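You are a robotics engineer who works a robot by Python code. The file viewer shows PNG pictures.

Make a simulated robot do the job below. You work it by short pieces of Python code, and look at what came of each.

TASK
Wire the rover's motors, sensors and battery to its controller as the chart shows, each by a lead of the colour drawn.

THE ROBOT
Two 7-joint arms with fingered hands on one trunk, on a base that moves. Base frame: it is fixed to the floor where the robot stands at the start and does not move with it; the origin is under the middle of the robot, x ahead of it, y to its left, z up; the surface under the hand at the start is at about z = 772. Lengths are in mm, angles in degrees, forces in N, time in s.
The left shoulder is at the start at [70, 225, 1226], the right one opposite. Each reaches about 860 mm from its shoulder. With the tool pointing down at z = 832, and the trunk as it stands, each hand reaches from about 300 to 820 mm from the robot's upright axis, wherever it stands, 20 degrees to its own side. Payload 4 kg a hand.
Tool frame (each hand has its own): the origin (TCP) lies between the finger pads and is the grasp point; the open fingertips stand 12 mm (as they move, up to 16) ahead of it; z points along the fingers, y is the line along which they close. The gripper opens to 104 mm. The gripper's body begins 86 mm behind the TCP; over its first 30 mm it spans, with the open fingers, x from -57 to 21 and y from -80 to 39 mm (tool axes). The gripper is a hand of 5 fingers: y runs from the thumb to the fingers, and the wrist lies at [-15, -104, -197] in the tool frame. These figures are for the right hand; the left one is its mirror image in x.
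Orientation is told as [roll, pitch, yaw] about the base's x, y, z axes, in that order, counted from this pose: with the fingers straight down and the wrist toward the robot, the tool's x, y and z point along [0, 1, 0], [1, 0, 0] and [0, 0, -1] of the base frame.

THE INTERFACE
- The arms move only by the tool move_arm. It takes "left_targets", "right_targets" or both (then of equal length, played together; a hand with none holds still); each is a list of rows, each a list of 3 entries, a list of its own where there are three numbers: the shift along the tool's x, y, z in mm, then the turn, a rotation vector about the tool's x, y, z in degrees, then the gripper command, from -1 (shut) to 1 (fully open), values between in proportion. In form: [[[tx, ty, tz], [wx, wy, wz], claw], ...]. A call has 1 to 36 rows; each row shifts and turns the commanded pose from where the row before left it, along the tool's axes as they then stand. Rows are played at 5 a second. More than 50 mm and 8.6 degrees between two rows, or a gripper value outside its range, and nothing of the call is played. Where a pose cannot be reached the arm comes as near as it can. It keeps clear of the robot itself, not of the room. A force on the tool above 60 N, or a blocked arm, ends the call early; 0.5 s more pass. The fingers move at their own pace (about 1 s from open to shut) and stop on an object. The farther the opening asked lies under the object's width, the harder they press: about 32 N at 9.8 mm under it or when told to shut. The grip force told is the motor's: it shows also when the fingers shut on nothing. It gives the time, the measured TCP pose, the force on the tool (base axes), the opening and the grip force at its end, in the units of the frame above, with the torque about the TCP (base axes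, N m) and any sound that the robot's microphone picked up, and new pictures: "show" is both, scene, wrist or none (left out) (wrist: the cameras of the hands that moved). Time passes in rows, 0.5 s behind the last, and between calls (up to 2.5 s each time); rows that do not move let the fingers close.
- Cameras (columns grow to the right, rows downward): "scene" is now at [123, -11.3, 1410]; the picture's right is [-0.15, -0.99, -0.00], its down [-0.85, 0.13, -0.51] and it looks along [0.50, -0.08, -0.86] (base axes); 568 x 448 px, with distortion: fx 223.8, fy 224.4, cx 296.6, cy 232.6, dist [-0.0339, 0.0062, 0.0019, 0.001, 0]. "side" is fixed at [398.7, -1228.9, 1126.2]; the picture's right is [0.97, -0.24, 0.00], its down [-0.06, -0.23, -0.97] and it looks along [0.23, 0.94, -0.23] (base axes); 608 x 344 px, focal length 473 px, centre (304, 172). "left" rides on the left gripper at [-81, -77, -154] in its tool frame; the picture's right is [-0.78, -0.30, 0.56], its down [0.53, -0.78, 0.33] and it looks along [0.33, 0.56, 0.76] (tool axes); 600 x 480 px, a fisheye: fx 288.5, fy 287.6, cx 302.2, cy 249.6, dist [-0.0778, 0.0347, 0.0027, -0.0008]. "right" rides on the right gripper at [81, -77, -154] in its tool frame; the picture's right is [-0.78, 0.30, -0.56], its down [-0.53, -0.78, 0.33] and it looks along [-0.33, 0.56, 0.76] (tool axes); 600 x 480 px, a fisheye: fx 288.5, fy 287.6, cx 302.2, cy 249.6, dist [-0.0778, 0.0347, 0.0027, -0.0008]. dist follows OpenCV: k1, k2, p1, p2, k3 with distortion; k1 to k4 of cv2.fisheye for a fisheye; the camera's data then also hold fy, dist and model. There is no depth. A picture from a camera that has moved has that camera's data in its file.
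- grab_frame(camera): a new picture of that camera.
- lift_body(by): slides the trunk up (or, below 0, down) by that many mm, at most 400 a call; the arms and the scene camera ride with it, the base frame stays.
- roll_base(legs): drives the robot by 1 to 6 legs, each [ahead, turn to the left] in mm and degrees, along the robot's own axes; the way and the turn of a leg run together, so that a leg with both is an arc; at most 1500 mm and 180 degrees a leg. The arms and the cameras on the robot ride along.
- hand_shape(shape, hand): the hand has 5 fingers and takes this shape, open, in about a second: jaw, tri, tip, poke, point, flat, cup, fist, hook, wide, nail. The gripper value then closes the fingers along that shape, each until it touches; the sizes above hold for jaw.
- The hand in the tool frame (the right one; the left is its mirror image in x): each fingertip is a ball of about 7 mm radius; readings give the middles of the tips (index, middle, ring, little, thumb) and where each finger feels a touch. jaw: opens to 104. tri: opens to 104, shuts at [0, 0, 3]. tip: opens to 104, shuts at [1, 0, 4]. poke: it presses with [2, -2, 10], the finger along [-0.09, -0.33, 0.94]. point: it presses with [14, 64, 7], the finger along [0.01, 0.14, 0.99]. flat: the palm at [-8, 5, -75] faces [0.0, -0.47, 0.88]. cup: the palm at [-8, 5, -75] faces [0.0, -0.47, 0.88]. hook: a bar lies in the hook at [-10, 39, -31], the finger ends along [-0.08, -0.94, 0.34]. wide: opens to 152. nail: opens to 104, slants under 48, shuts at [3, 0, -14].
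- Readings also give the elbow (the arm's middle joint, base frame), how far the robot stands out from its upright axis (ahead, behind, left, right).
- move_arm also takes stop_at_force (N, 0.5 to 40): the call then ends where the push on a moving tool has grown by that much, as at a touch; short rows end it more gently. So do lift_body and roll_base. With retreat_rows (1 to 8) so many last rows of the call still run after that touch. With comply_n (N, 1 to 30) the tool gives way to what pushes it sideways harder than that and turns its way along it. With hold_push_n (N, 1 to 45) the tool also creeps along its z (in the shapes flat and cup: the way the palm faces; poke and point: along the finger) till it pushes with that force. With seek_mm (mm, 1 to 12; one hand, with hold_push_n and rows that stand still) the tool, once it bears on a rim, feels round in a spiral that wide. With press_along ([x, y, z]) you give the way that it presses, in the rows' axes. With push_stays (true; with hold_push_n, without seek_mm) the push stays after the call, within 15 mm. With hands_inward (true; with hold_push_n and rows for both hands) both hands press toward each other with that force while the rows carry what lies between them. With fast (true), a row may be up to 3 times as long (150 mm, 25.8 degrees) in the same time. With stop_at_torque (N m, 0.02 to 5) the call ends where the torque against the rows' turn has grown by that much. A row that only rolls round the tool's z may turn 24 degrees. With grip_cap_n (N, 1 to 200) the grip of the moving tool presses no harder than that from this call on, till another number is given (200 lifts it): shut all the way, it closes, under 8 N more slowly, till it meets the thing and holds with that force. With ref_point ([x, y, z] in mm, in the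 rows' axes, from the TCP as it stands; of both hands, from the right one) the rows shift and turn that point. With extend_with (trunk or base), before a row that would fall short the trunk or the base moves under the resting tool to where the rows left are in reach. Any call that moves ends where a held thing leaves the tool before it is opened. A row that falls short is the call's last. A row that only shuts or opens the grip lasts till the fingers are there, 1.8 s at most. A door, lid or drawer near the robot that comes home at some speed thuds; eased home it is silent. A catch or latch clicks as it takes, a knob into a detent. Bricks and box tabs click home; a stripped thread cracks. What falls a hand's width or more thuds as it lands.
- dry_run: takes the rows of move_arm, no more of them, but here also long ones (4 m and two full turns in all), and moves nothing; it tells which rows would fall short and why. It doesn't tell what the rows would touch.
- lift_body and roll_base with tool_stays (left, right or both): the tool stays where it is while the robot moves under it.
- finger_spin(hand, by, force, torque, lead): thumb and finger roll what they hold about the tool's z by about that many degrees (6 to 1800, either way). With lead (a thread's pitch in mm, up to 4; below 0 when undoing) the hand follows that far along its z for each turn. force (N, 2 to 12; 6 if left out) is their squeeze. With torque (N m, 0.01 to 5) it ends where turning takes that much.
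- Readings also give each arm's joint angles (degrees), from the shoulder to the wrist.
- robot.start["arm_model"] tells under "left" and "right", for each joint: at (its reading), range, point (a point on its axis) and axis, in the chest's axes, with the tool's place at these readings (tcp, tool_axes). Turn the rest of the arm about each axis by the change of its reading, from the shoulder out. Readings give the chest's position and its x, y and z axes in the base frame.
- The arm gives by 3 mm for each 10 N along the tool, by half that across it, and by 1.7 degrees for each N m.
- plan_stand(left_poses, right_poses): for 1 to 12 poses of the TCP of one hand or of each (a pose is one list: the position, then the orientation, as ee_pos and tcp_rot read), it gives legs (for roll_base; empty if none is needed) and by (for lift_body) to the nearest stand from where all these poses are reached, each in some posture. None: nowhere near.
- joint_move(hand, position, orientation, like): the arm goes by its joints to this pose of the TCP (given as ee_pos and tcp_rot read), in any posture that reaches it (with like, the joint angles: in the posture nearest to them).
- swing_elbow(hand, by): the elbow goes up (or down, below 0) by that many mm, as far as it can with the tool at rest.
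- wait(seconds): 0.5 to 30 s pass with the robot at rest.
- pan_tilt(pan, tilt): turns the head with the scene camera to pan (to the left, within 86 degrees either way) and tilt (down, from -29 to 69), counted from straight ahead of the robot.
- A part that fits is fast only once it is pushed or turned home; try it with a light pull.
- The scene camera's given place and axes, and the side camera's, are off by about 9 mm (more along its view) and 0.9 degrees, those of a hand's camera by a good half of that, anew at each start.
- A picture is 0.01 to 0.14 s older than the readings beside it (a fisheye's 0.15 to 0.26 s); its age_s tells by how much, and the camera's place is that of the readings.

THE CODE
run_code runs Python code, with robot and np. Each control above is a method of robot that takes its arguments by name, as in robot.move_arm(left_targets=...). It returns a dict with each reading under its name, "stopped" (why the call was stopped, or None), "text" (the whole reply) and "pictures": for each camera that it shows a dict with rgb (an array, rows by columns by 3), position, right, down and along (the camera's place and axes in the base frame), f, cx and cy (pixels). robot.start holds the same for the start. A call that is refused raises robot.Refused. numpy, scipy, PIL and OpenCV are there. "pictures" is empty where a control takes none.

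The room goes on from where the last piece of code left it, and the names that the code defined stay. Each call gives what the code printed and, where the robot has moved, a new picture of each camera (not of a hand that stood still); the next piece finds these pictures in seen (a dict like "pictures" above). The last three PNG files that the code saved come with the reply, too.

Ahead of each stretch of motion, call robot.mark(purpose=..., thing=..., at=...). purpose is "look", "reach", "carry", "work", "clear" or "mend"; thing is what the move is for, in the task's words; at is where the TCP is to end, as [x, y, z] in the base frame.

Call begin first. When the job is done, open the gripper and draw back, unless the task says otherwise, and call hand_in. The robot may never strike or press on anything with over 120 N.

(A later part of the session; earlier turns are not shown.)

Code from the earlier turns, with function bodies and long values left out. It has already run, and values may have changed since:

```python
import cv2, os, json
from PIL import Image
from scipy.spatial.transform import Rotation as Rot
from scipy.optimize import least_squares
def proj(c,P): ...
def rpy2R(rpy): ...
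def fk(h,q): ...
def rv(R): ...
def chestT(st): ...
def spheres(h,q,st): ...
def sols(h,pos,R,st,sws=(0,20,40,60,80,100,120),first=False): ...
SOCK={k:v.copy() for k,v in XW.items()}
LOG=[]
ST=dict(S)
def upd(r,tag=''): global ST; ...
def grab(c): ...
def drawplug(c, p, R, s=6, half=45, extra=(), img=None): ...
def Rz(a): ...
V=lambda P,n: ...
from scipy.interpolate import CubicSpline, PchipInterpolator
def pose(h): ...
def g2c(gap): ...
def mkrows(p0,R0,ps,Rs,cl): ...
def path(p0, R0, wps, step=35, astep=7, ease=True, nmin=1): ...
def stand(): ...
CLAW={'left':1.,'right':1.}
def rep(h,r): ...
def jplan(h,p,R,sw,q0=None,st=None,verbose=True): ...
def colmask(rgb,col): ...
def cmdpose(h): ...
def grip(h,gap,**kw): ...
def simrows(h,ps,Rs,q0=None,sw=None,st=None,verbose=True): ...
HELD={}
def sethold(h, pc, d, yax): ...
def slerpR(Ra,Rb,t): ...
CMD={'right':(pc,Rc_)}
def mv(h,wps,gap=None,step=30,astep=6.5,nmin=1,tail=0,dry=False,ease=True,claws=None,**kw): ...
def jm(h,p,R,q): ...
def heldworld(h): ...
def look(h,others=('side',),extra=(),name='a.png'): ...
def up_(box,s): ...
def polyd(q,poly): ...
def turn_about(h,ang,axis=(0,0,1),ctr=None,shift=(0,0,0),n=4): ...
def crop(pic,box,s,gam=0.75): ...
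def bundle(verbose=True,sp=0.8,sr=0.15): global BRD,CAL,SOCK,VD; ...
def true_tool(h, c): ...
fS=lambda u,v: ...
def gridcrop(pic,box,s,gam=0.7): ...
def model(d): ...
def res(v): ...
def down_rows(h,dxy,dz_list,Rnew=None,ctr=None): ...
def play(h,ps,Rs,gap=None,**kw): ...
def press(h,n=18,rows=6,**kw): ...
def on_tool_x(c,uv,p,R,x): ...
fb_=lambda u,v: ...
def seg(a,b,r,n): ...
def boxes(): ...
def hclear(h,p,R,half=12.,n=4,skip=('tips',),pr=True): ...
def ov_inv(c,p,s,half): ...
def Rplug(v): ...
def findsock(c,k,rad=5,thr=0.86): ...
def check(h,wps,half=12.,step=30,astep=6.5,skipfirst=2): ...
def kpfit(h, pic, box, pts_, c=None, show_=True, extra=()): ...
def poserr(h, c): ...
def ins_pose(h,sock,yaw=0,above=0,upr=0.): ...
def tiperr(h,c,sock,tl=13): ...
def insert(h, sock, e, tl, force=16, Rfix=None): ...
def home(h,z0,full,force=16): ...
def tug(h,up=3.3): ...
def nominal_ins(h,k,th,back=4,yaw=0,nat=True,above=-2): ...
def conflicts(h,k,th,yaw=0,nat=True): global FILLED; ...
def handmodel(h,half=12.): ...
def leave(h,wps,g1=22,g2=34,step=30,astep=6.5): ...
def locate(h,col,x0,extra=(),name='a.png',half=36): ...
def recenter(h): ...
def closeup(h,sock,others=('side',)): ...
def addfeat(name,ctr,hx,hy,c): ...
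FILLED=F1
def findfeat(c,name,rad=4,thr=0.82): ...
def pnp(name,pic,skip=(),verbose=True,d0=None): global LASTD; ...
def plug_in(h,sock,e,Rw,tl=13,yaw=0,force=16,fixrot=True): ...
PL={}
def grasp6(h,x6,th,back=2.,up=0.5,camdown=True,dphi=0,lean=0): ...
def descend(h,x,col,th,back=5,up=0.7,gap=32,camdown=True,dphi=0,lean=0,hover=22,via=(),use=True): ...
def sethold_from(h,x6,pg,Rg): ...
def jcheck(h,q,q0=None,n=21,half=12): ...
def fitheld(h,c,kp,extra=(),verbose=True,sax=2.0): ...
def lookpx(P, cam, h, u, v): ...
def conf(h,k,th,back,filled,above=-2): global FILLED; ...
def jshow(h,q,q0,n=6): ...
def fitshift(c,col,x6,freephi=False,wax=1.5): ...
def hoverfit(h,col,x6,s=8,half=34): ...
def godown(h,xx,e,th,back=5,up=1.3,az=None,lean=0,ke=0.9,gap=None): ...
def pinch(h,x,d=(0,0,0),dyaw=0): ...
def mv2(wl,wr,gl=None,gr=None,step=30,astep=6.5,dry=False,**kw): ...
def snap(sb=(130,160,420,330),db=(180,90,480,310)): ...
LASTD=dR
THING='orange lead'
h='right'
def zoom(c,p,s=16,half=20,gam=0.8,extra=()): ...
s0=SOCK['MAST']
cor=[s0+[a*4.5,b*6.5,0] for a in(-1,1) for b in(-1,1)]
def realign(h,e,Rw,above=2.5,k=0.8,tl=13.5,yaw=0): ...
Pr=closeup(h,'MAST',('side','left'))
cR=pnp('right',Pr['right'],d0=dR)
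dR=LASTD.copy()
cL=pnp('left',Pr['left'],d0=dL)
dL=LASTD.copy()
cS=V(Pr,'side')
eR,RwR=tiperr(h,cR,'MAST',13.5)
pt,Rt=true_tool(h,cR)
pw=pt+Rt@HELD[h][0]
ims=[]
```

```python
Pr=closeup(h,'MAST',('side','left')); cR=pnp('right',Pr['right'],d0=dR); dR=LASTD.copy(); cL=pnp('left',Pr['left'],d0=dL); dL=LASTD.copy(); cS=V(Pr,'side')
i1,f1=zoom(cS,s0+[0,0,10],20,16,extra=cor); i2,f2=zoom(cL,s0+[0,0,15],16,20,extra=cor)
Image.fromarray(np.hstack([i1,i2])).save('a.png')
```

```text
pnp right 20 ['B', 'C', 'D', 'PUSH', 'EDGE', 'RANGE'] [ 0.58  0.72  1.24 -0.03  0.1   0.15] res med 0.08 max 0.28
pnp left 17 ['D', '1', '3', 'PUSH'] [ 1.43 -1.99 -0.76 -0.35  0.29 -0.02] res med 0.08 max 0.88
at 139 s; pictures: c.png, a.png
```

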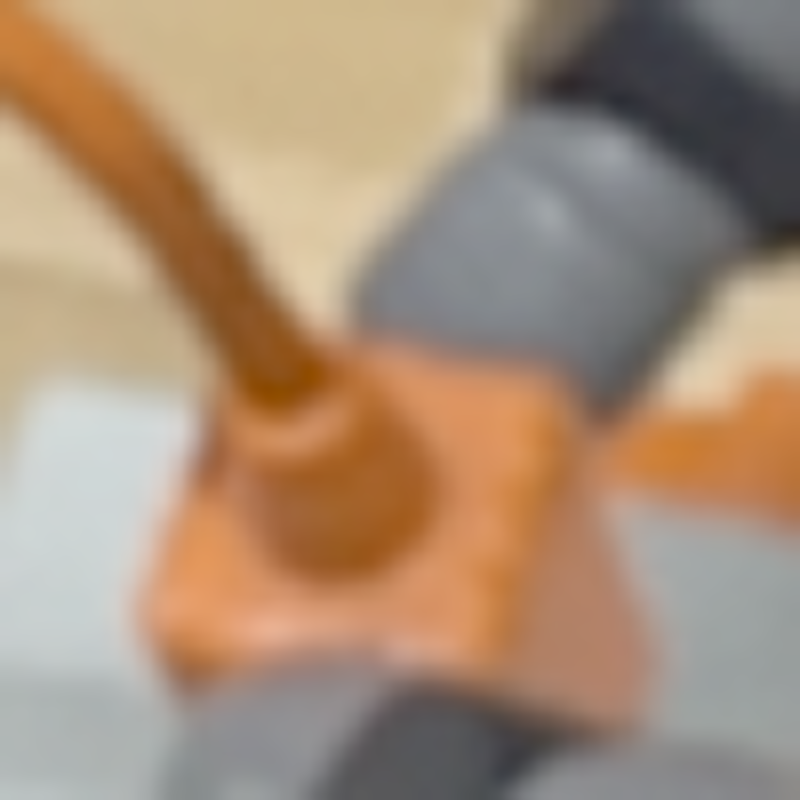

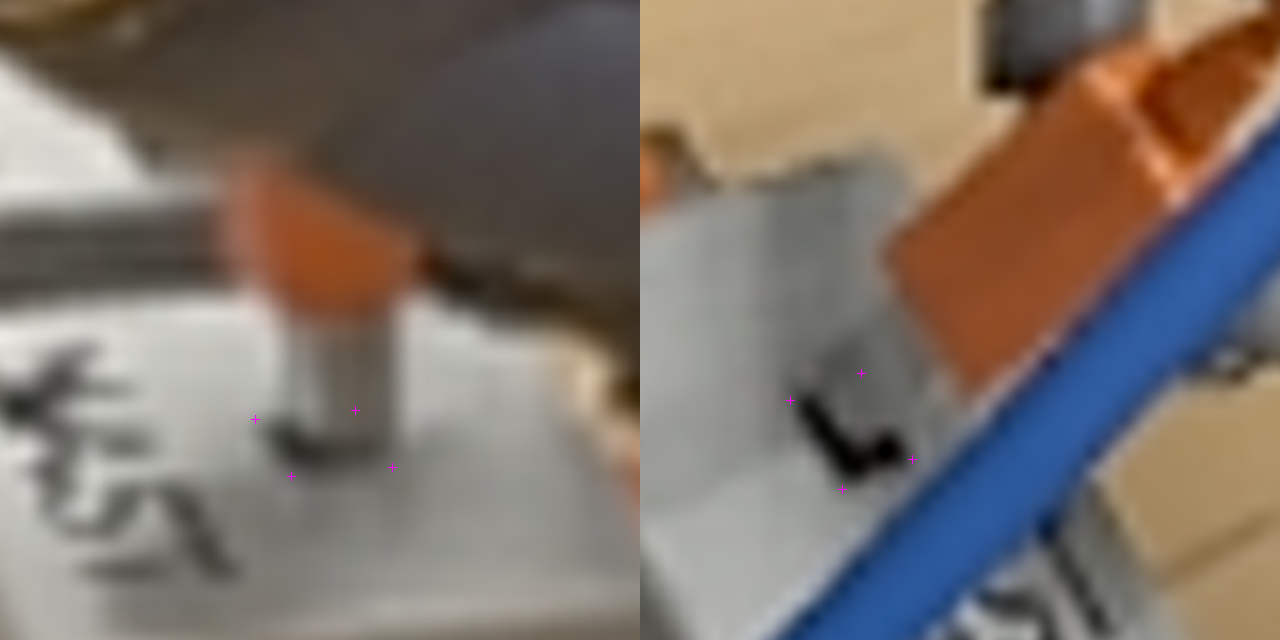

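```python
ex=[(cS,f1(345,428),(27,0,0),0.6),(cS,f1(328,290),(13.5,0,0),0.6),(cL,f2(240,252),(13.5,7.5,-7.3),0.4),(cL,f2(328,400),(13.5,-7.5,-7.3),0.4),(cL,f2(443,65),(-13.5,7.5,-7.3),0.5),(cL,f2(540,205),(-13.5,-7.5,-7.3),0.5)]
for it in range(2): c=kpfit(h,Pr['right'],(275,268),[(572,378),None,(128,620),(497,685),(342,492),(285,400),(668,650)],c=cR,extra=ex)
eR,RwR=tiperr(h,cR,'MAST',13.5)
z0,full,dep,r=insert(h,'MAST',eR*[0.7,0.7,1],13.5)
print(r['right_fingertips'][4])
if dep>3:
    r=home(h,z0,full)
    if any('heard' in x_[1] for x_ in LOG[-2:]): r=tug(h); FILLED.add('MAST')
Pr=look('right',('side','left'),[SOCK['MAST']])
```

```text
held change [ 0.71  0.67 -0.1  -4.35  0.82  3.25] res [-0.7 -0.5  0.1  0.5 -3.8  0.5  0.6  0.8  0.7 -2.7  0.2  0.3  0.2  0.2  1.2 -0.5 -0.4 -0.  -0.   0.6  0.5 -1.   0.5  1.1]
held [-3.74 -1.17  9.29] [-0.74  0.01  0.67] [ 0.01  1.   -0.01]
held change [ 0.03  0.03 -0.01 -0.17  0.02  0.05] res [-0.7 -0.6  0.2  0.5 -3.7  0.4  0.6  0.8  0.7 -2.7  0.2  0.3  0.2  0.2  1.3 -0.5 -0.5 -0.  -0.1  0.6  0.4 -1.   0.5  1.1]
held [-3.76 -1.14  9.32] [-0.74  0.02  0.67] [ 0.01  1.   -0.01]
tip-socket [ 1.93 -1.15  1.43] axis [ 0.03  0.   -1.  ] yaw 2.7
t 141.6 stop: stopped in row 9 (right hand): the force on the tool changed by as much as was asked; the commanded pose now lies on the row's line, as far along as the tool got | pos [ 586.  -497.3  835.9] rpy [47.9 -1.4  2.8] F [0.4, -0.7, 0.2] gap 15.4 31.9
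   q [-18.7, 41.8, -11.2, 99.5, 95.7, -31.6, -13.3] sw 43 clear 112/213 chest z 1308.6
    left_touch : [[-0.9, 7.3, 4.3], None, None, None, [-1.2, -8.2, 1.4]]
    right_touch : [[1.8, 6.8, 2.4], None, None, None, [2.2, -9.1, 2.3]]
    right joints allow a turn about the tool's z of : [0.0, -160.0]
    stopped in row 9 (right hand) : the force on the tool changed by as much as was asked; the commanded pose now lies on the row's line, as far along as the tool got
   went 12.0, tip in 10.6 of 13.5
[1.9, -13.1, 1.6]
t 143.0 stop: None | pos [ 586.4 -496.9  831.1] rpy [48.5 -1.5  3.2] F [-0.8, -1.1, 14.4] gap 15.5 31.8
   q [-17.9, 40.6, -11.2, 97.5, 97.3, -32.9, -15.8] sw 42 clear 116/211 chest z 1307.9
    left_mean force : [0.28, 0.22, -0.28]
    left_touch : [[-1.4, 8.3, 3.3], None, None, None, [-0.8, -7.5, 2.4]]
    right_mean force : [0.82, -1.69, 9.18]
    right_touch : [[1.1, 7.0, 1.8], None, None, None, [2.0, -9.6, 1.2]]
    right joints allow a turn about the tool's z of : [0.0, -150.0]
    heard : snap
   sank 4.7 cmd [ 583.75 -495.58  822.71]
   total 16.8 of 14.9
t 143.8 stop: None | pos [ 585.  -496.1  833.2] rpy [48.1 -1.   3.1] F [2.2, -0.5, -6.3] gap 15.2 31.9
   q [-18.6, 41.6, -11.5, 99.1, 95.7, -32.1, -13.4] sw 43 clear 112/214 chest z 1308.4
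    left_touch : [[-1.4, 8.1, 4.4], None, None, None, [-0.7, -8.5, 2.5]]
    right_touch : [[1.2, 7.2, 2.0], None, None, None, [0.0, -8.6, 1.8]]
    right joints allow a turn about the tool's z of : [0.0, -160.0]
at 144 s; pictures: scene, right, side, k.png, a.png
```

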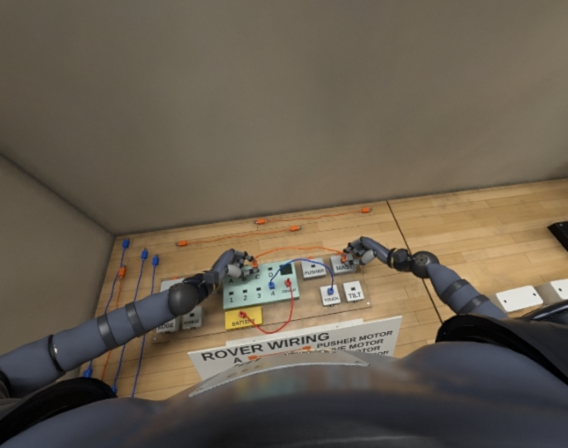

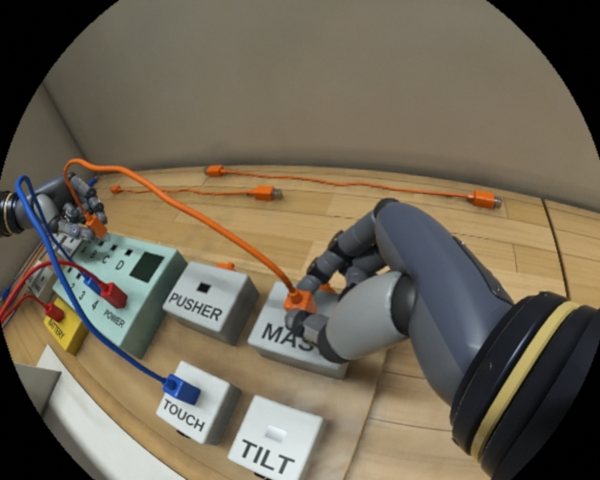

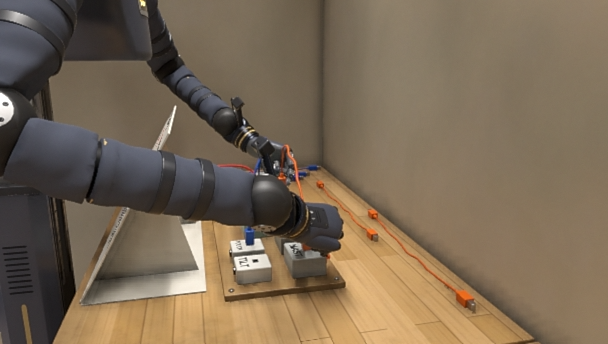

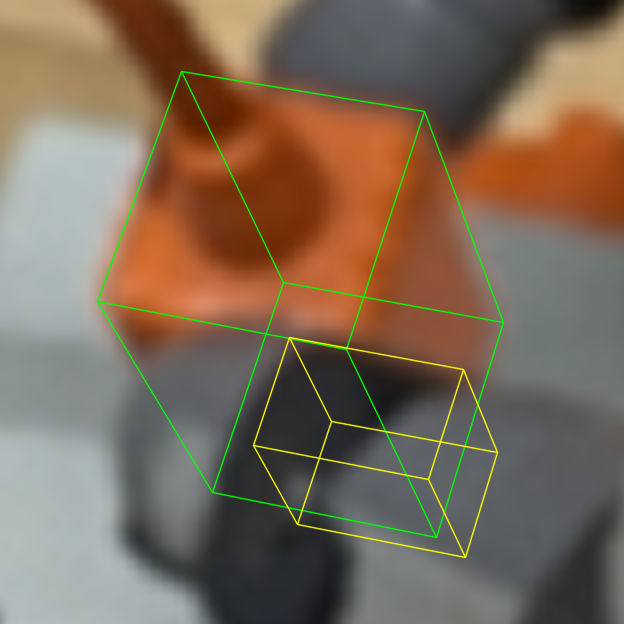

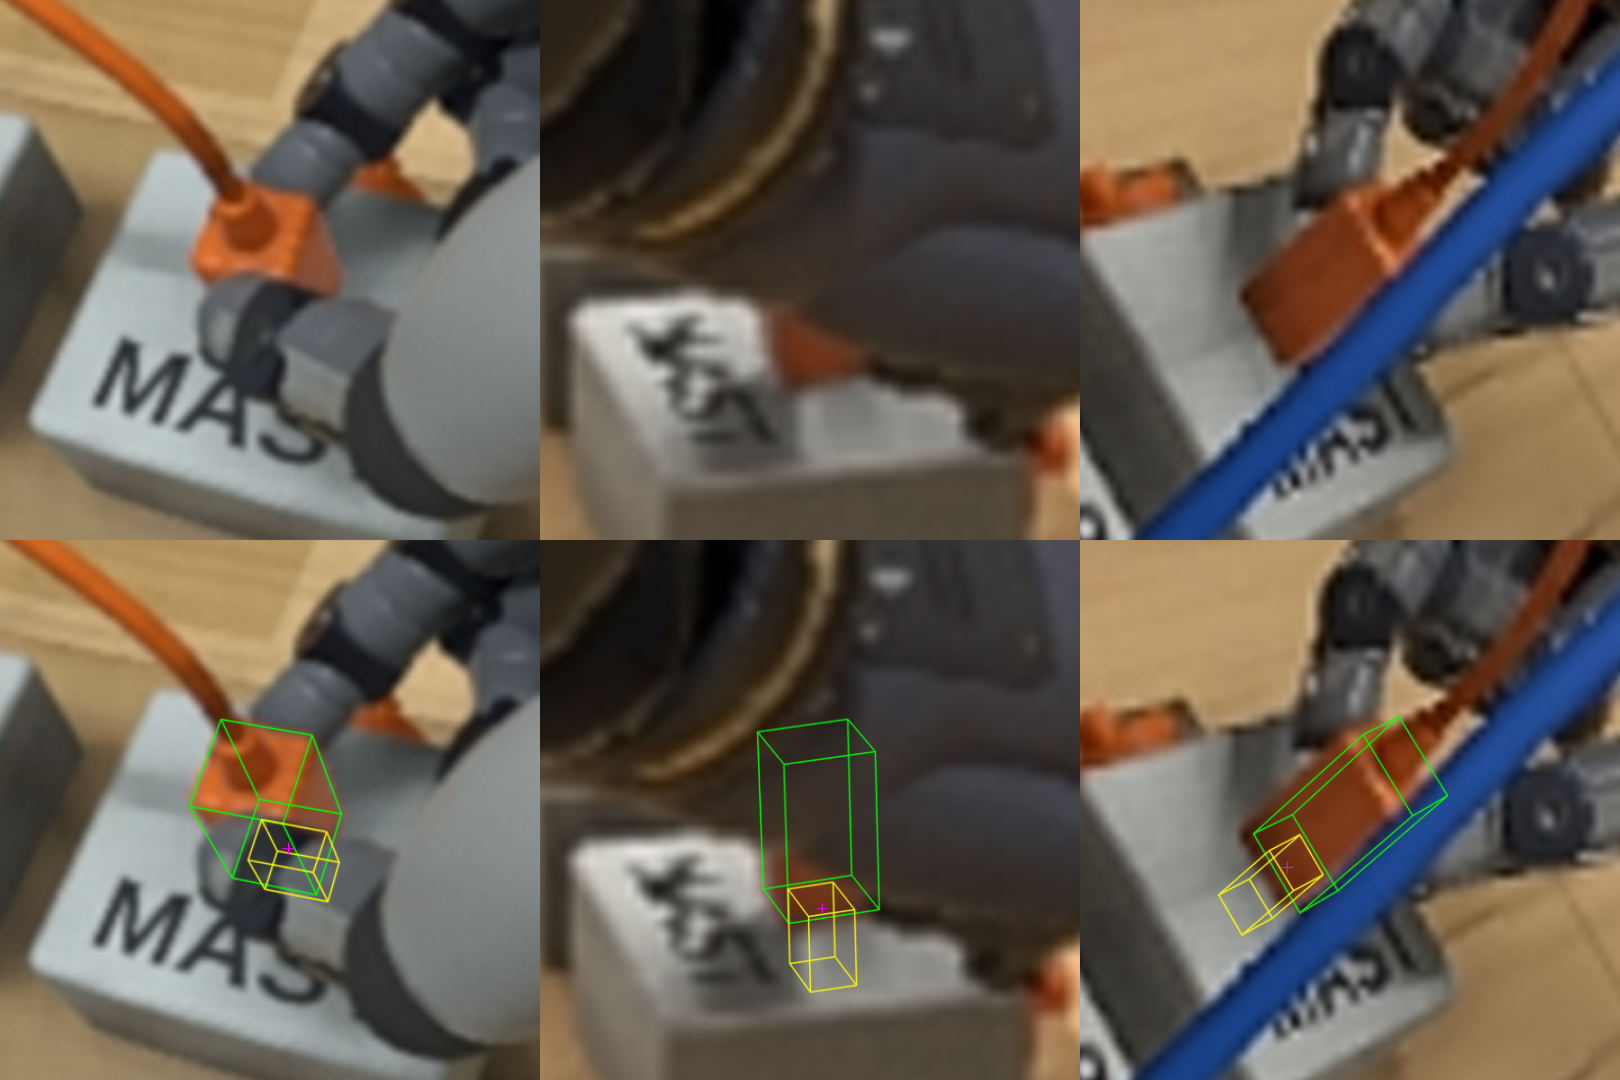

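```python
def views(h,sock,oth):
    global cH,cO,f2,PP_
    PP_=closeup(h,sock,(oth,)); cH=pnp(h,PP_[h]); dd=LASTD.copy(); cO=pnp(oth,PP_[oth]) if oth in('left','right') else V(PP_,oth); globals()['LASTD']=dd
    s0=SOCK[sock]; cor=[s0+[a*4.5,b*6.5,0] for a in(-1,1) for b in(-1,1)]
    i2,f2=zoom(cO,s0+[0,0,22],16,25,extra=cor); i1=np.array(Image.open('c.png')); Image.fromarray(np.hstack([i1,i2])).save('a.png')
    import os; os.remove('c.png'); print(ST[h+'_fingertips'][0],ST[h+'_fingertips'][4])
views('left','C','right')
```

```text
pnp left 17 ['D', '1', '3', 'PUSH'] [ 0.24 -1.45 -0.24 -0.38  0.18  0.08] res med 0.08 max 1.04
pnp right 20 ['B', 'C', 'D', '1', 'PUSH', 'RANGE'] [-0.88  0.34  0.92 -0.06  0.15  0.12] res med 0.09 max 0.37
[-1.0, 11.8, 3.6] [-1.3, -12.9, 1.7]
at 144 s; pictures: a.png
```

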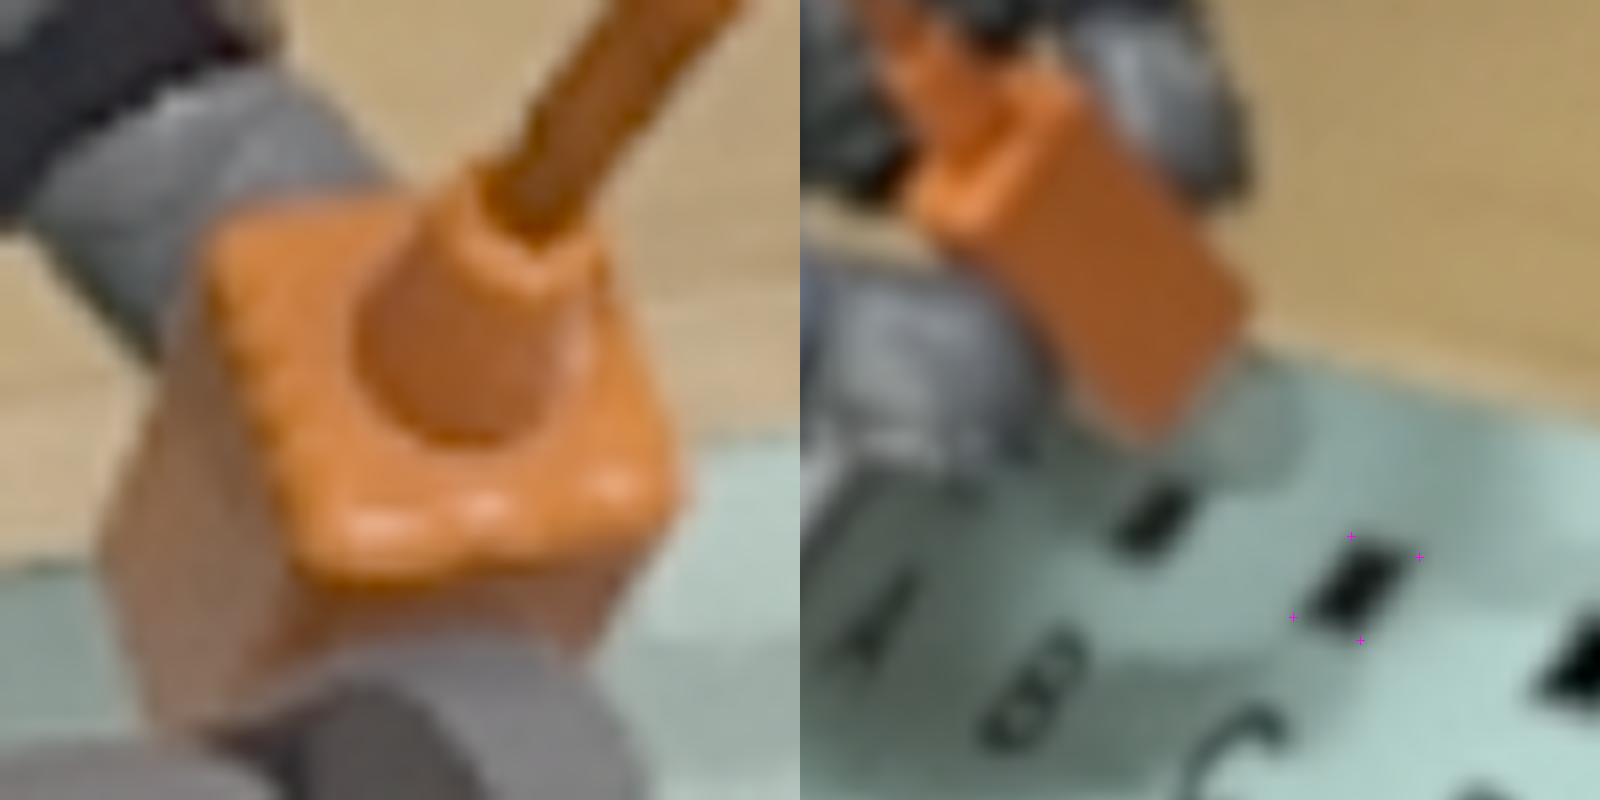

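```python
h='left'
ex=[(cO,f2(185,232),(-13.5,-7.5,7.3),0.5),(cO,f2(285,90),(-13.5,7.5,7.3),0.5),(cO,f2(458,300),(13.5,7.5,7.3),0.4),(cO,f2(350,458),(13.5,-7.5,7.3),0.4),(cO,f2(468,448),(27,0,0),1.0)]
c=kpfit(h,PP_[h],(280,268),[(200,222),None,(697,520),(308,592),(470,345),(530,222),(95,565)],c=cH,extra=ex)
e,Rw=tiperr(h,cH,'C',13.5)
out=plug_in(h,'C',e,Rw,13.5); print(out,FILLED)
P=look(h,('right',),[SOCK['C']])
```

```text
held change [-0.28  0.08  0.03 -0.93 -0.12 -0.33] res [ 2.1  0.2 -0.4 -0.6  2.  -2.4 -1.5  2.6 -0.2  0.5 -0.7 -0.8 -2.5 -0.4 -0.6 -0.5  0.5  2.4  0.7 -0.4 -0.4  1.9]
held [-0.4  -1.96  2.48] [0.76 0.   0.65] [-0.02  1.    0.02]
tip-socket [ 0.18  1.03 13.59] axis [ 0.01  0.03 -1.  ] yaw -1.1
t 145.8 stop: None | pos [ 598.3 -207.4  844.3] rpy [-48.8  -0.2   1.3] F [-0.8, 0.3, -0.3] gap 12.6 14.4
   q [14.9, 50.7, -68.2, 108.6, -20.0, -18.0, 123.7] sw 77 clear 85/79 chest z 1308.5
    left_touch : [[-0.2, 8.1, 4.6], None, None, None, [0.0, -7.0, 1.3]]
    right_touch : [[0.8, 7.9, 2.4], None, None, None, [-0.6, -7.8, 2.0]]
    left joints allow a turn about the tool's z of : [320.0, -150.0]
pnp left 18 ['D', '1', '3', 'PUSH'] [ 0.79 -1.93 -0.14 -0.29  0.09 -0.06] res med 0.12 max 0.96
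tip-socket [0.4  0.04 4.2 ] axis [ 0.    0.01 -1.  ] yaw -0.2
t 148.4 stop: stopped in row 10 (left hand): the force on the tool changed by as much as was asked; the commanded pose now lies on the row's line, as far along as the tool got | pos [ 596.7 -207.8  830.7] rpy [-48.8  -0.1   1.3] F [0.7, 0.7, -0.4] gap 10.0 32.4
   q [12.9, 49.1, -66.5, 105.9, -21.5, -16.3, 123.5] sw 75 clear 88/85 chest z 1308.0
    left_touch : [[-1.7, 8.8, 4.9], None, None, None, [0.2, -6.9, 2.5]]
    right_touch : [[1.3, 8.2, 2.6], None, None, None, [0.0, -7.5, 2.0]]
    left joints allow a turn about the tool's z of : [310.0, -150.0]
    stopped in row 10 (left hand) : the force on the tool changed by as much as was asked; the commanded pose now lies on the row's line, as far along as the tool got
   went 13.5, tip in 9.3 of 13.5
t 149.8 stop: None | pos [ 596.3 -207.1  824.4] rpy [-49.2  -0.6   1.2] F [-1.5, 2.8, 14.7] gap 11.0 32.2
   q [11.3, 48.0, -64.7, 104.1, -23.0, -14.3, 123.7] sw 74 clear 90/90 chest z 1307.7
    left_mean force : [-0.1, 2.03, 10.1]
    left_touch : [[-1.2, 8.6, 3.2], None, None, None, [-2.3, -7.8, 1.8]]
    right_mean force : [1.73, -0.46, -2.01]
    right_touch : [[0.8, 8.0, 1.9], None, None, None, [0.3, -8.2, 2.1]]
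    left joints allow a turn about the tool's z of : [310.0, -160.0]
    heard : snap
   sank 6.3 cmd [ 595.96 -208.02  817.81]
   total 19.9 of 17.7
t 150.9 stop: None | pos [ 597.7 -208.1  825.6] rpy [-48.8  -0.3   1.2] F [1.8, 0.4, 0.0] gap 10.1 29.4
   q [12.1, 48.6, -65.8, 105.1, -21.9, -15.6, 123.1] sw 74 clear 88/87 chest z 1308.6
    left_touch : [[-0.9, 8.4, 3.7], None, None, None, [0.1, -6.7, 1.8]]
    right_touch : [[0.8, 8.3, 1.5], None, None, None, [1.1, -8.2, 3.0]]
    left joints allow a turn about the tool's z of : [310.0, -160.0]
(np.float64(844.2648368172623), np.float64(17.70112485698553)) {'C', 'POW', 'BAT', 'MAST', '4', 'TOUCH'}
at 151 s; pictures: scene, left, side, k.png, a.png
```

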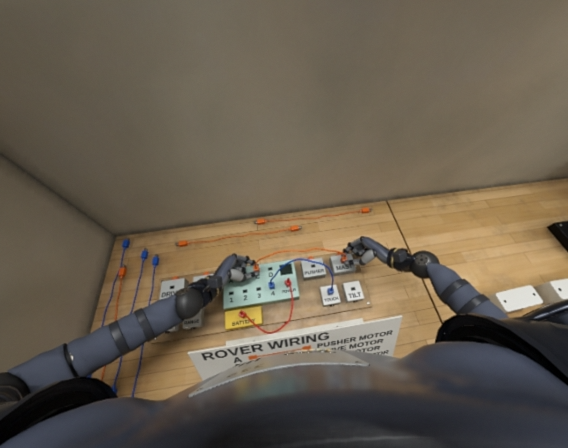

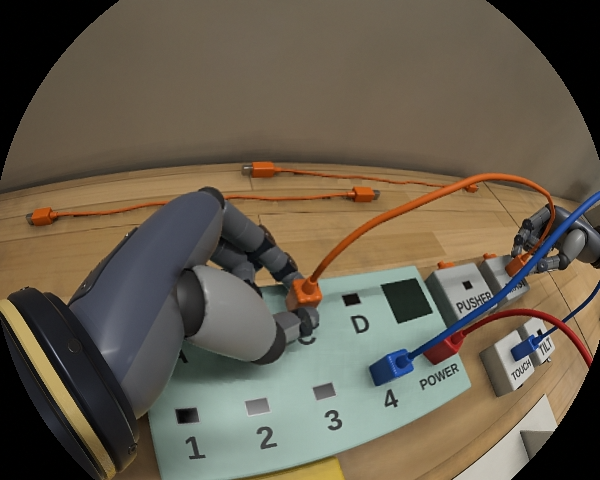

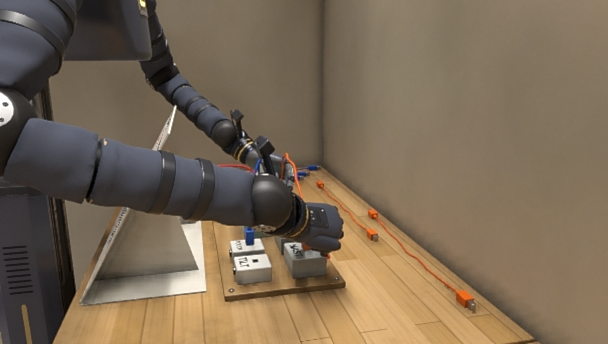

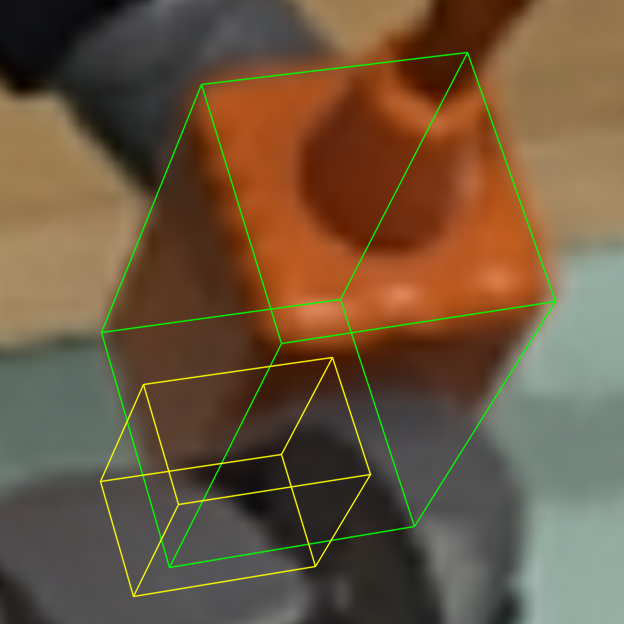

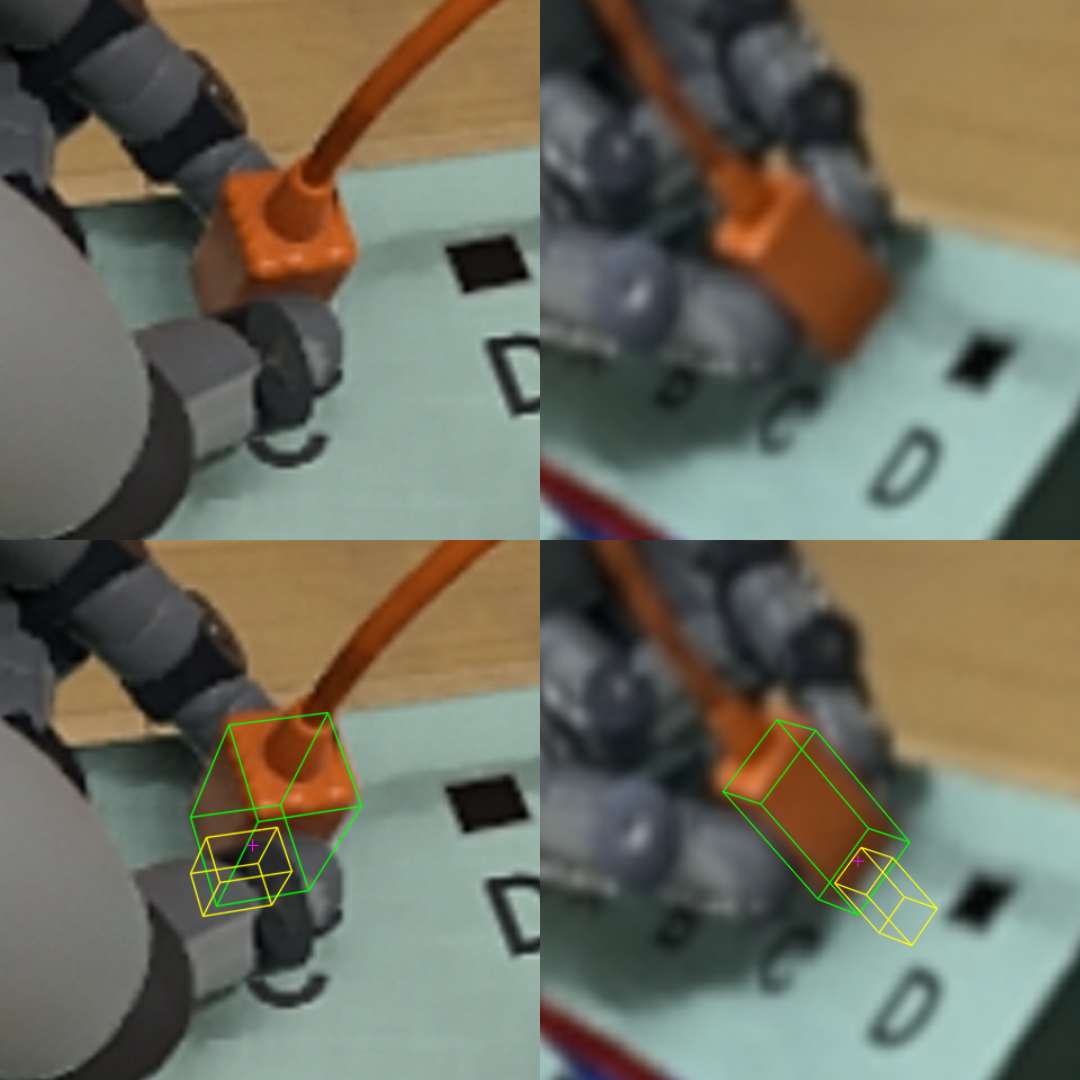

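```python
p,R=CMD['left']; robot.mark(purpose='work',thing=THING,at=(p+[0,0,2.5]).tolist())
r=play('left',[p+[0,0,2.5]]*2,[R]*2)
from scipy.interpolate import BSpline
from scipy.ndimage import map_coordinates, distance_transform_edt, maximum_filter
CORD={}
def skel_dt(c,col):
    m=colmask(c['rgb'],col)>0.45; m&=c['rgb'].max(2)>25; d=distance_transform_edt(m); sk=m&(d>=0.8*maximum_filter(d,3))
    return distance_transform_edt(~sk)
def cordfit(col,pts,cams,L=365,nc=10,up=(True,True),name=None,scales=(12,5,2)):
    pts=np.array(pts,float); s=np.r_[0,np.cumsum(np.linalg.norm(np.diff(pts,axis=0),axis=1))]; s/=s[-1]; t=np.linspace(0,1,60)
    kn=np.r_[[0]*3,np.linspace(0,1,nc-2),[1]*3]; B=BSpline.design_matrix(t,kn,3).toarray()
    X0=PchipInterpolator(s,pts)(t); C=np.linalg.lstsq(B,X0,rcond=None)[0]; C[0]=pts[0]; C[-1]=pts[-1]; D=[skel_dt(c,col) for c in cams]
    def un(v): return B@np.vstack([C[0],v.reshape(-1,3),C[-1]])
    v=C[1:-1].ravel()
    for sc in scales:
        def res(v):
            X=un(v); o=[]
            for c,d in zip(cams,D):
                u=proj(c,X); dd=map_coordinates(d,[u[:,1],u[:,0]],order=1,mode='nearest'); o.append(sc*np.sqrt(np.log1p((dd/sc)**2)+1e-9))
            dl=np.linalg.norm(np.diff(X,axis=0),axis=1); o.append((dl-L/59)*1.0); o.append(np.diff(X,2,axis=0).ravel()*1.0)
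            if up[0]: o.append((X[1]-X[0])[:2])
            if up[1]: o.append((X[-2]-X[-1])[:2])
            return np.concatenate(o)
        v=least_squares(res,v,max_nfev=60).x
    X=un(v); print('len %.0f'%np.linalg.norm(np.diff(X,axis=0),axis=1).sum(),X[::6].round().astype(int).tolist())
    if name: CORD[name]=X
    return X
def drawcords(cams,Xs,name='a.png',H=560):
    ims=[]
    for c in cams:
        U=[proj(c,X) for X in Xs]; A=np.vstack(U); A=np.clip(A,0,np.array(c['rgb'].shape[1::-1])-1); ctr=(A.min(0)+A.max(0))/2; hw=max((A.max(0)-A.min(0)).max()/2+20,50); s=H/2/hw; o=ctr-hw
        im=cv2.warpAffine(c['rgb'],np.array([[s,0,(-o[0]+.5)*s-.5],[0,s,(-o[1]+.5)*s-.5]]),(H,H),flags=cv2.INTER_CUBIC)
        for u in U:
            for q in ((u-o+.5)*s-.5)[::2]: cv2.circle(im,(int(q[0]),int(q[1])),1,(0,255,0),-1)
        ims.append(im)
    while len(ims)%2: ims.append(ims[0]*0)
    Image.fromarray(np.vstack([np.hstack(ims[i:i+2]) for i in range(0,len(ims),2)])).save(name)
def top(k): return SOCK[k]+[0,0,37.5]
def arch(a,b,off): 
    A,B_=top(a),top(b); off=np.array(off,float); return [A,A+(B_-A)*0.02+[0,0,25],A+(B_-A)*0.2+off*0.75+[0,0,10],(A+B_)/2+off,A+(B_-A)*0.8+off*0.75+[0,0,10],A+(B_-A)*0.98+[0,0,25],B_]
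P={c:grab(c) for c in('scene','side','left','right')}; cams=[V(P,c) for c in P]
X1=cordfit('orange',arch('C','MAST',(0,0,90)),cams,name='C'); X2=cordfit('blue',arch('4','TOUCH',(10,0,130)),cams,name='4'); X3=cordfit('red',arch('POW','BAT',(-100,-60,35)),cams,name='POW')
drawcords(cams,[X1,X2,X3])
```

```text
t 151.8 stop: None | pos [ 596.8 -208.7  827.6] rpy [-48.8  -0.1   1.3] F [-0.4, -0.7, -6.4] gap 10.1 32.1
   q [12.5, 48.7, -66.2, 105.4, -21.4, -15.9, 122.9] sw 75 clear 88/87 chest z 1308.6
    left_touch : [[-1.1, 9.5, 3.8], None, None, None, [1.3, -6.9, 2.5]]
    right_touch : [[0.2, 8.0, 1.8], None, None, None, [0.8, -8.4, 1.6]]
    left joints allow a turn about the tool's z of : [310.0, -150.0]
len 387 [[596, -210, 850], [595, -216, 877], [593, -237, 905], [590, -275, 933], [586, -321, 942], [585, -371, 939], [583, -422, 923], [579, -456, 909], [580, -450, 912], [584, -469, 887]]
len 371 [[536, -252, 850], [535, -255, 886], [535, -263, 911], [539, -281, 933], [544, -308, 961], [538, -345, 982], [526, -383, 975], [513, -411, 943], [501, -420, 917], [495, -423, 876]]
len 334 [[536, -301, 850], [528, -304, 891], [504, -304, 917], [486, -305, 923], [500, -304, 919], [515, -302, 911], [509, -305, 914], [491, -295, 920], [483, -243, 903], [472, -186, 870]]
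at 152 s; pictures: scene, side, a.png
```

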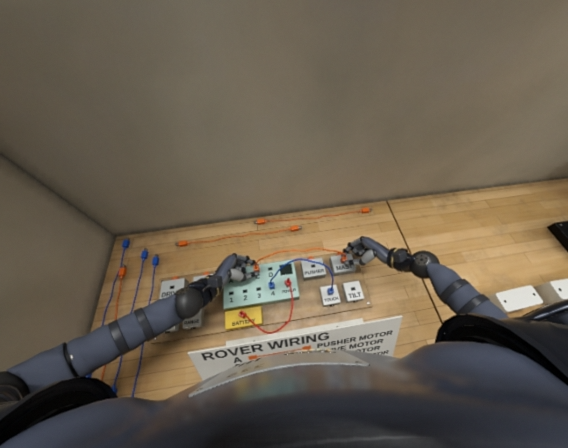

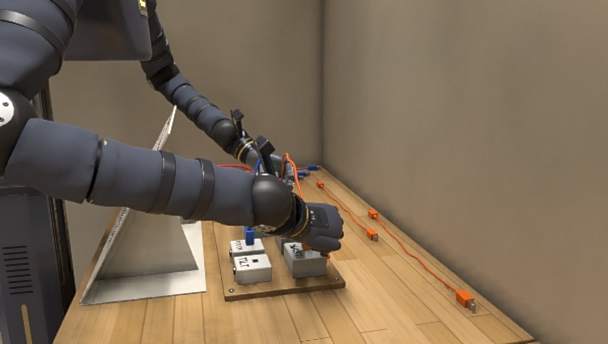

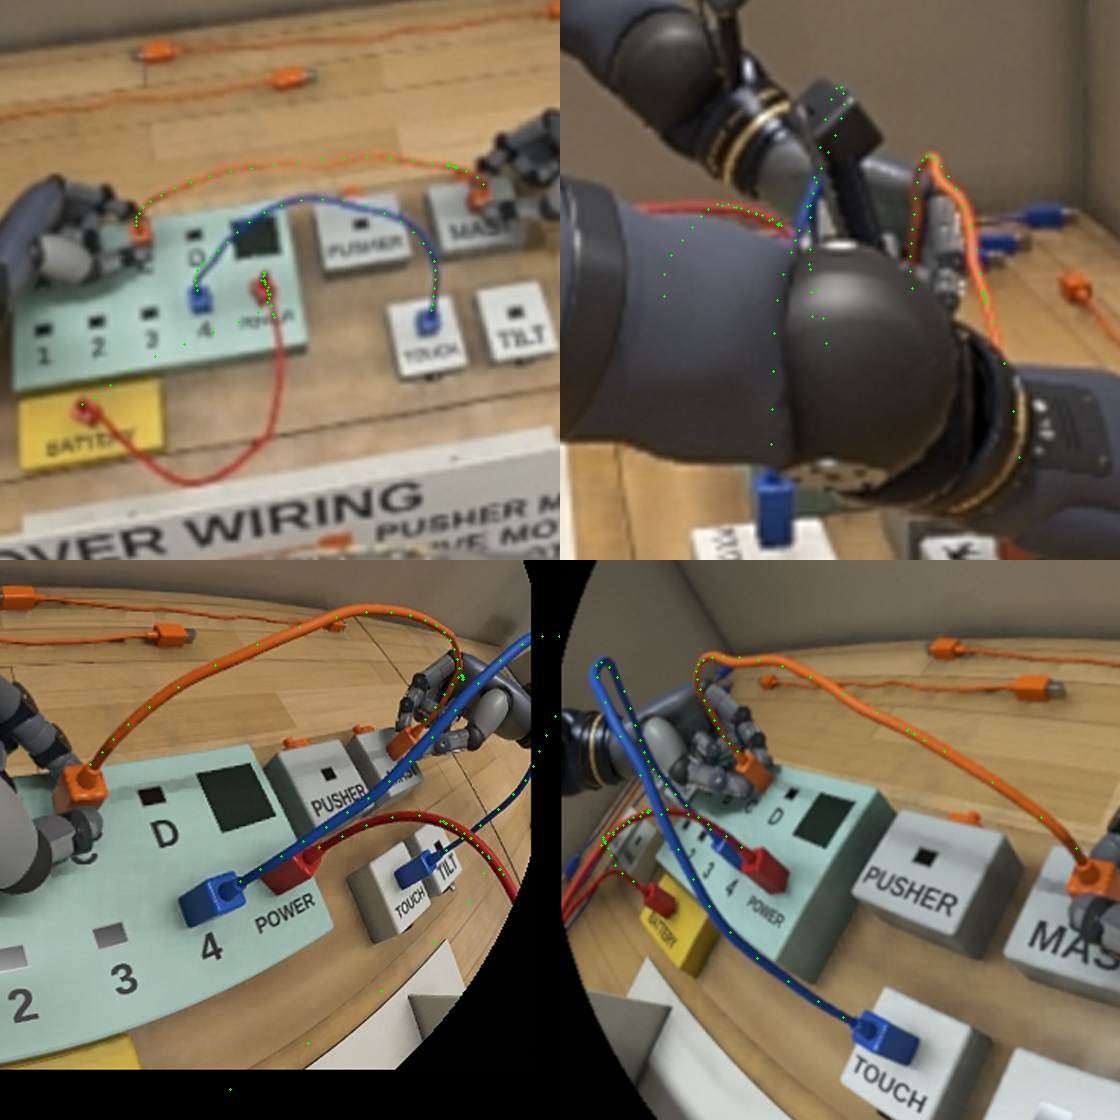

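```python
CORD['POW']=PchipInterpolator(np.arange(8),np.array([top('POW'),[528,-304,891],[495,-305,922],[445,-305,925],[405,-270,915],[410,-215,900],[455,-165,875],top('BAT')]))(np.linspace(0,7,60))
def cordclear(h,q,half=12,skip=()):
    C,r,_=spheres(h,q,stand()); Rc,tc=chestT(stand()); p,R,_,_=fk(h,q); nm,C2,r2=handmodel(h,half); C=np.r_[C[:28],C2@(Rc@R).T+Rc@p+tc]; r=np.r_[r[:28],r2]; nm=['upper']*12+['fore']*16+list(nm); o={}
    for k,X in CORD.items():
        if k in skip: continue
        D=np.linalg.norm(C[:,None]-X[None],axis=2)-r[:,None]-2; i=np.unravel_index(D.argmin(),D.shape); o[k]=(D.min(),nm[i[0]])
    return o
def cordpath(h,qs,half=12,skip=()):
    w={}
    for i,q in enumerate(qs):
        for k,(d,n) in cordclear(h,q,half,skip).items():
            if d<w.get(k,(1e9,))[0]: w[k]=(d,n,i)
    print('  cords:',', '.join('%s %.0f(%s@%d)'%(k,*v) for k,v in sorted(w.items(),key=lambda t:t[1][0])[:4]))
xr=np.r_[PL['O1r'][:3],0,0,-90.]; pgr,Rgr=grasp6('right',xr,44,4,1.2)
for sw,q,c_,w_ in sols('right',pgr,Rgr,stand(),(80,90,100,110,120)): print(sw,q.round(),round(c_),round(w_),end=''); cordpath('right',[q])
p,R=CMD['right']; wr=[(p-R[:,2]*30+[0,0,8],R),(p-R[:,2]*62+[35,0,25],rpy2R([44,0,2])),(np.array([690,-490,930.]),rpy2R([12,0,2])),(np.array([735,-415,930.]),rpy2R([-25,0,0]))]
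o=check('right',wr,16); cordpath('right',[a[0] for a in o[3:]]); q0=o[-1][0]
qs=jplan('right',pgr+[-5,0,75],Rgr,102,q0=q0); jshow('right',qs[0],q0); cordpath('right',[q0+(qs[0]-q0)*t for t in np.linspace(0,1,9)])
p,R=CMD['left']; wl=[(p-R[:,2]*30+[0,0,8],R),(p-R[:,2]*70+[20,0,25],rpy2R([-42,0,1])),(np.array([720,10,930.]),rpy2R([0,0,0]))]
o=check('left',wl,16); cordpath('left',[a[0] for a in o[3:]]); q0=o[-1][0]
xl=np.array([760,0,768.6,0,0,90]); pgl,Rgl=grasp6('left',xl,44,4,1.2)
ps,Rs=path(*wl[-1],[(pgl+[0,0,60],Rgl),(pgl,Rgl)]); o=simrows('left',ps,Rs,q0=q0); cordpath('left',[a[0] for a in o])
```

```text
80 [ 41.  -8. -81.  42. -10. -82.  57.] 53 41  cords: 4 -18(fore@0), C -13(fore@0), POW 54(fore@0)
90 [ 45.  -7. -90.  42.  -1. -82.  60.] 67 41  cords: C -9(fore@0), 4 -9(fore@0), POW 61(fore@0)
100 [ 48.  -8. -99.  42.   7. -82.  64.] 81 41  cords: C -5(fore@0), 4 0(fore@0), POW 67(fore@0)
110 [  52.   -8. -108.   42.   16.  -81.   68.] 93 41  cords: C -0(fore@0), 4 9(fore@0), POW 73(fore@0)
120 [  55.  -10. -117.   42.   25.  -80.   71.] 105 41  cords: C 4(fore@0), 4 17(fore@0), POW 78(fore@0)
n 15 ok True end [ 35.  19. -56. 100.  -4. -98.  40.] sw 61 clear min [52. 65.] end [52. 65.] maxstep 16.0 min|j6| 33.0
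every row is in reach
hand min (('thumb', 'MASTrelief'), np.float64(55.852361531253806)) row 2 of 15
other arm 143
  cords: C 64(tips@0), 4 87(fore@11), POW 174(cam@11)
[ 55.   0. -98.  64.  12. -96.  62.] min clear [52. 46.] tcp [[735, -415, 930], [731, -381, 902], [727, -358, 878], [728, -346, 859], [737, -345, 849], [754, -353, 847]]
  tcp [ 735. -415.  930.] cam [ 650. -265. 1043.] wrist [ 631. -345. 1115.]
  tcp [ 731. -381.  902.] cam [ 647. -229. 1014.] wrist [ 634. -308. 1089.]
  tcp [ 727. -358.  878.] cam [ 644. -202.  984.] wrist [ 635. -276. 1064.]
  tcp [ 728. -346.  859.] cam [ 645. -183.  954.] wrist [ 636. -252. 1039.]
  tcp [ 737. -345.  849.] cam [ 652. -174.  927.] wrist [ 640. -235. 1017.]
  tcp [ 754. -353.  847.] cam [ 669. -174.  906.] wrist [ 650. -227. 1000.]
  cords: 4 41(fore@6), C 49(fore@8), POW 113(fore@7)
n 12 ok True end [ 66.  65. -95. 111.  33. -50.  70.] sw 88 clear min [91. 28.] end [230.  32.] maxstep 9.0 min|j6| 16.0
every row is in reach
hand min (('thumb', 'Crelief'), np.float64(47.54829067993385)) row 2 of 12
other arm 358
  cords: C 58(tips@0), 4 114(tips@0), POW 135(thumb@0)
n 9 ok True end [  55.   25. -108.   70.   11.  -77.   71.] sw 107 clear min [151.  40.] end [151.  40.] maxstep 7.0 min|j6| 55.0
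  cords: C 66(cam@7), 4 131(fore@8), POW 158(fore@8)
at 152 s; pictures: scene, side
```

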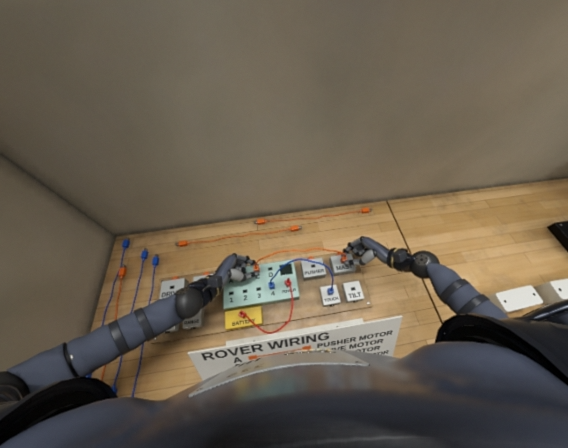

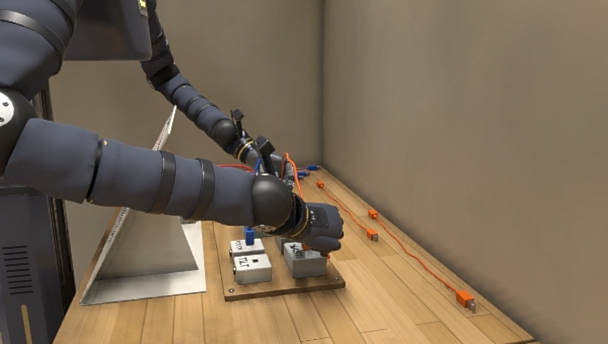

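```python
def leave2(wl,wr,g1=22,g2=(30,30),step=30,astep=6.5):
    W={'left':wl,'right':wr}; n=max(len(path(*CMD[h],W[h],step,astep)[0]) for h in W); rows={}; E={}
    for h,g in zip(W,g2):
        ps,Rs=path(*CMD[h],W[h],step,astep,True,n); ps=[CMD[h][0]]+ps; Rs=[CMD[h][1]]+Rs; cl=[g2c(g1)]*3+[g2c(g)]*(n-2); rows[h+'_targets']=mkrows(*CMD[h],ps,Rs,cl); E[h]=(ps[-1],Rs[-1],cl[-1])
    r=upd(robot.move_arm(**rows),'leave2')
    for h in W:
        CLAW[h]=E[h][2]; CMD[h]=cmdpose(h) if r['stopped'] else E[h][:2]; rep(h,r)
    return r
wl=[(p-R[:,2]*30+[0,0,8],R),(p-R[:,2]*70+[25,0,22],rpy2R([-42,0,1])),(np.array([730,-5,905.]),rpy2R([0,0,0]))]
o=check('left',wl,16)
robot.mark(purpose='clear',thing=THING,at=wr[-1][0].tolist())
r=leave2(wl,wr)
if not r['stopped']:
    h='right'; hp=pgr+[-4,0,62]; qs=jplan(h,hp,Rgr,106); jcheck(h,qs[0]); robot.mark(purpose='reach',thing=THING,at=pgr.tolist())
    r=jm(h,hp,Rgr,qs[0])
    r=mv(h,[(pgr+[0,0,24],Rgr)],step=25)
    xx,e,c=hoverfit(h,'orange',xr)
```

```text
n 11 ok True end [ 65.  61. -97. 107.  30. -49.  74.] sw 91 clear min [91. 36.] end [226.  46.] maxstep 9.0 min|j6| 16.0
every row is in reach
hand min (('thumb', 'Crelief'), np.float64(50.75987805904012)) row 2 of 11
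other arm 358
t 157.1 stop: None | pos [732.6  -5.2 903.4] rpy [-0.5  0.1  0.2] F [0.3, 0.0, -0.1] gap 30.7 0.0
   q [62.9, 60.7, -94.3, 106.5, 30.0, -49.2, 72.5] sw 90 clear 227/46 chest z 1310.2
    left joints allow a turn about the tool's z of : [30.0, -130.0]
    right joints allow a turn about the tool's z of : [60.0, -210.0]
t 157.1 stop: None | pos [ 734.6 -412.7  932.7] rpy [-25.5  -1.    0.5] F [0.3, 0.0, 0.5] gap 27.6 0.0
   q [32.8, 17.4, -53.8, 100.6, -7.7, -97.6, 38.4] sw 59 clear 41/67 chest z 1310.2
    left joints allow a turn about the tool's z of : [30.0, -130.0]
    right joints allow a turn about the tool's z of : [60.0, -210.0]
[  56.   -1. -102.   60.   15.  -93.   65.] min clear [41. 45.] tcp [[735, -415, 931], [728, -372, 898], [723, -345, 869], [723, -334, 847], [733, -338, 834], [755, -353, 835]]
hand min ('middle', 'wallB') 51 at 1.0 other arm 88
t 158.9 stop: None | pos [ 754.4 -351.1  835. ] rpy [-44.1   0.2  -0. ] F [0.1, 0.3, 0.7] gap 27.6 0.1
   q [54.3, -0.7, -98.0, 60.6, 11.0, -93.8, 62.4] sw 102 clear 107/45 chest z 1309.4
t 159.9 stop: None | pos [ 759.  -353.9  798.2] rpy [-44.2   0.3  -0. ] F [-0.3, -0.5, -0.3] gap 27.6 0.1
   q [49.0, -4.0, -94.4, 50.2, 4.8, -87.3, 61.1] sw 96 clear 85/41 chest z 1309.9
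    right joints allow a turn about the tool's z of : [20.0, -90.0]
seen shift [ 0.09  0.24 -0.64  1.23] fit 0.06 servo err [ 0.07 -1.31  1.77]
at 160 s; pictures: scene, right, left, side, a.png
```

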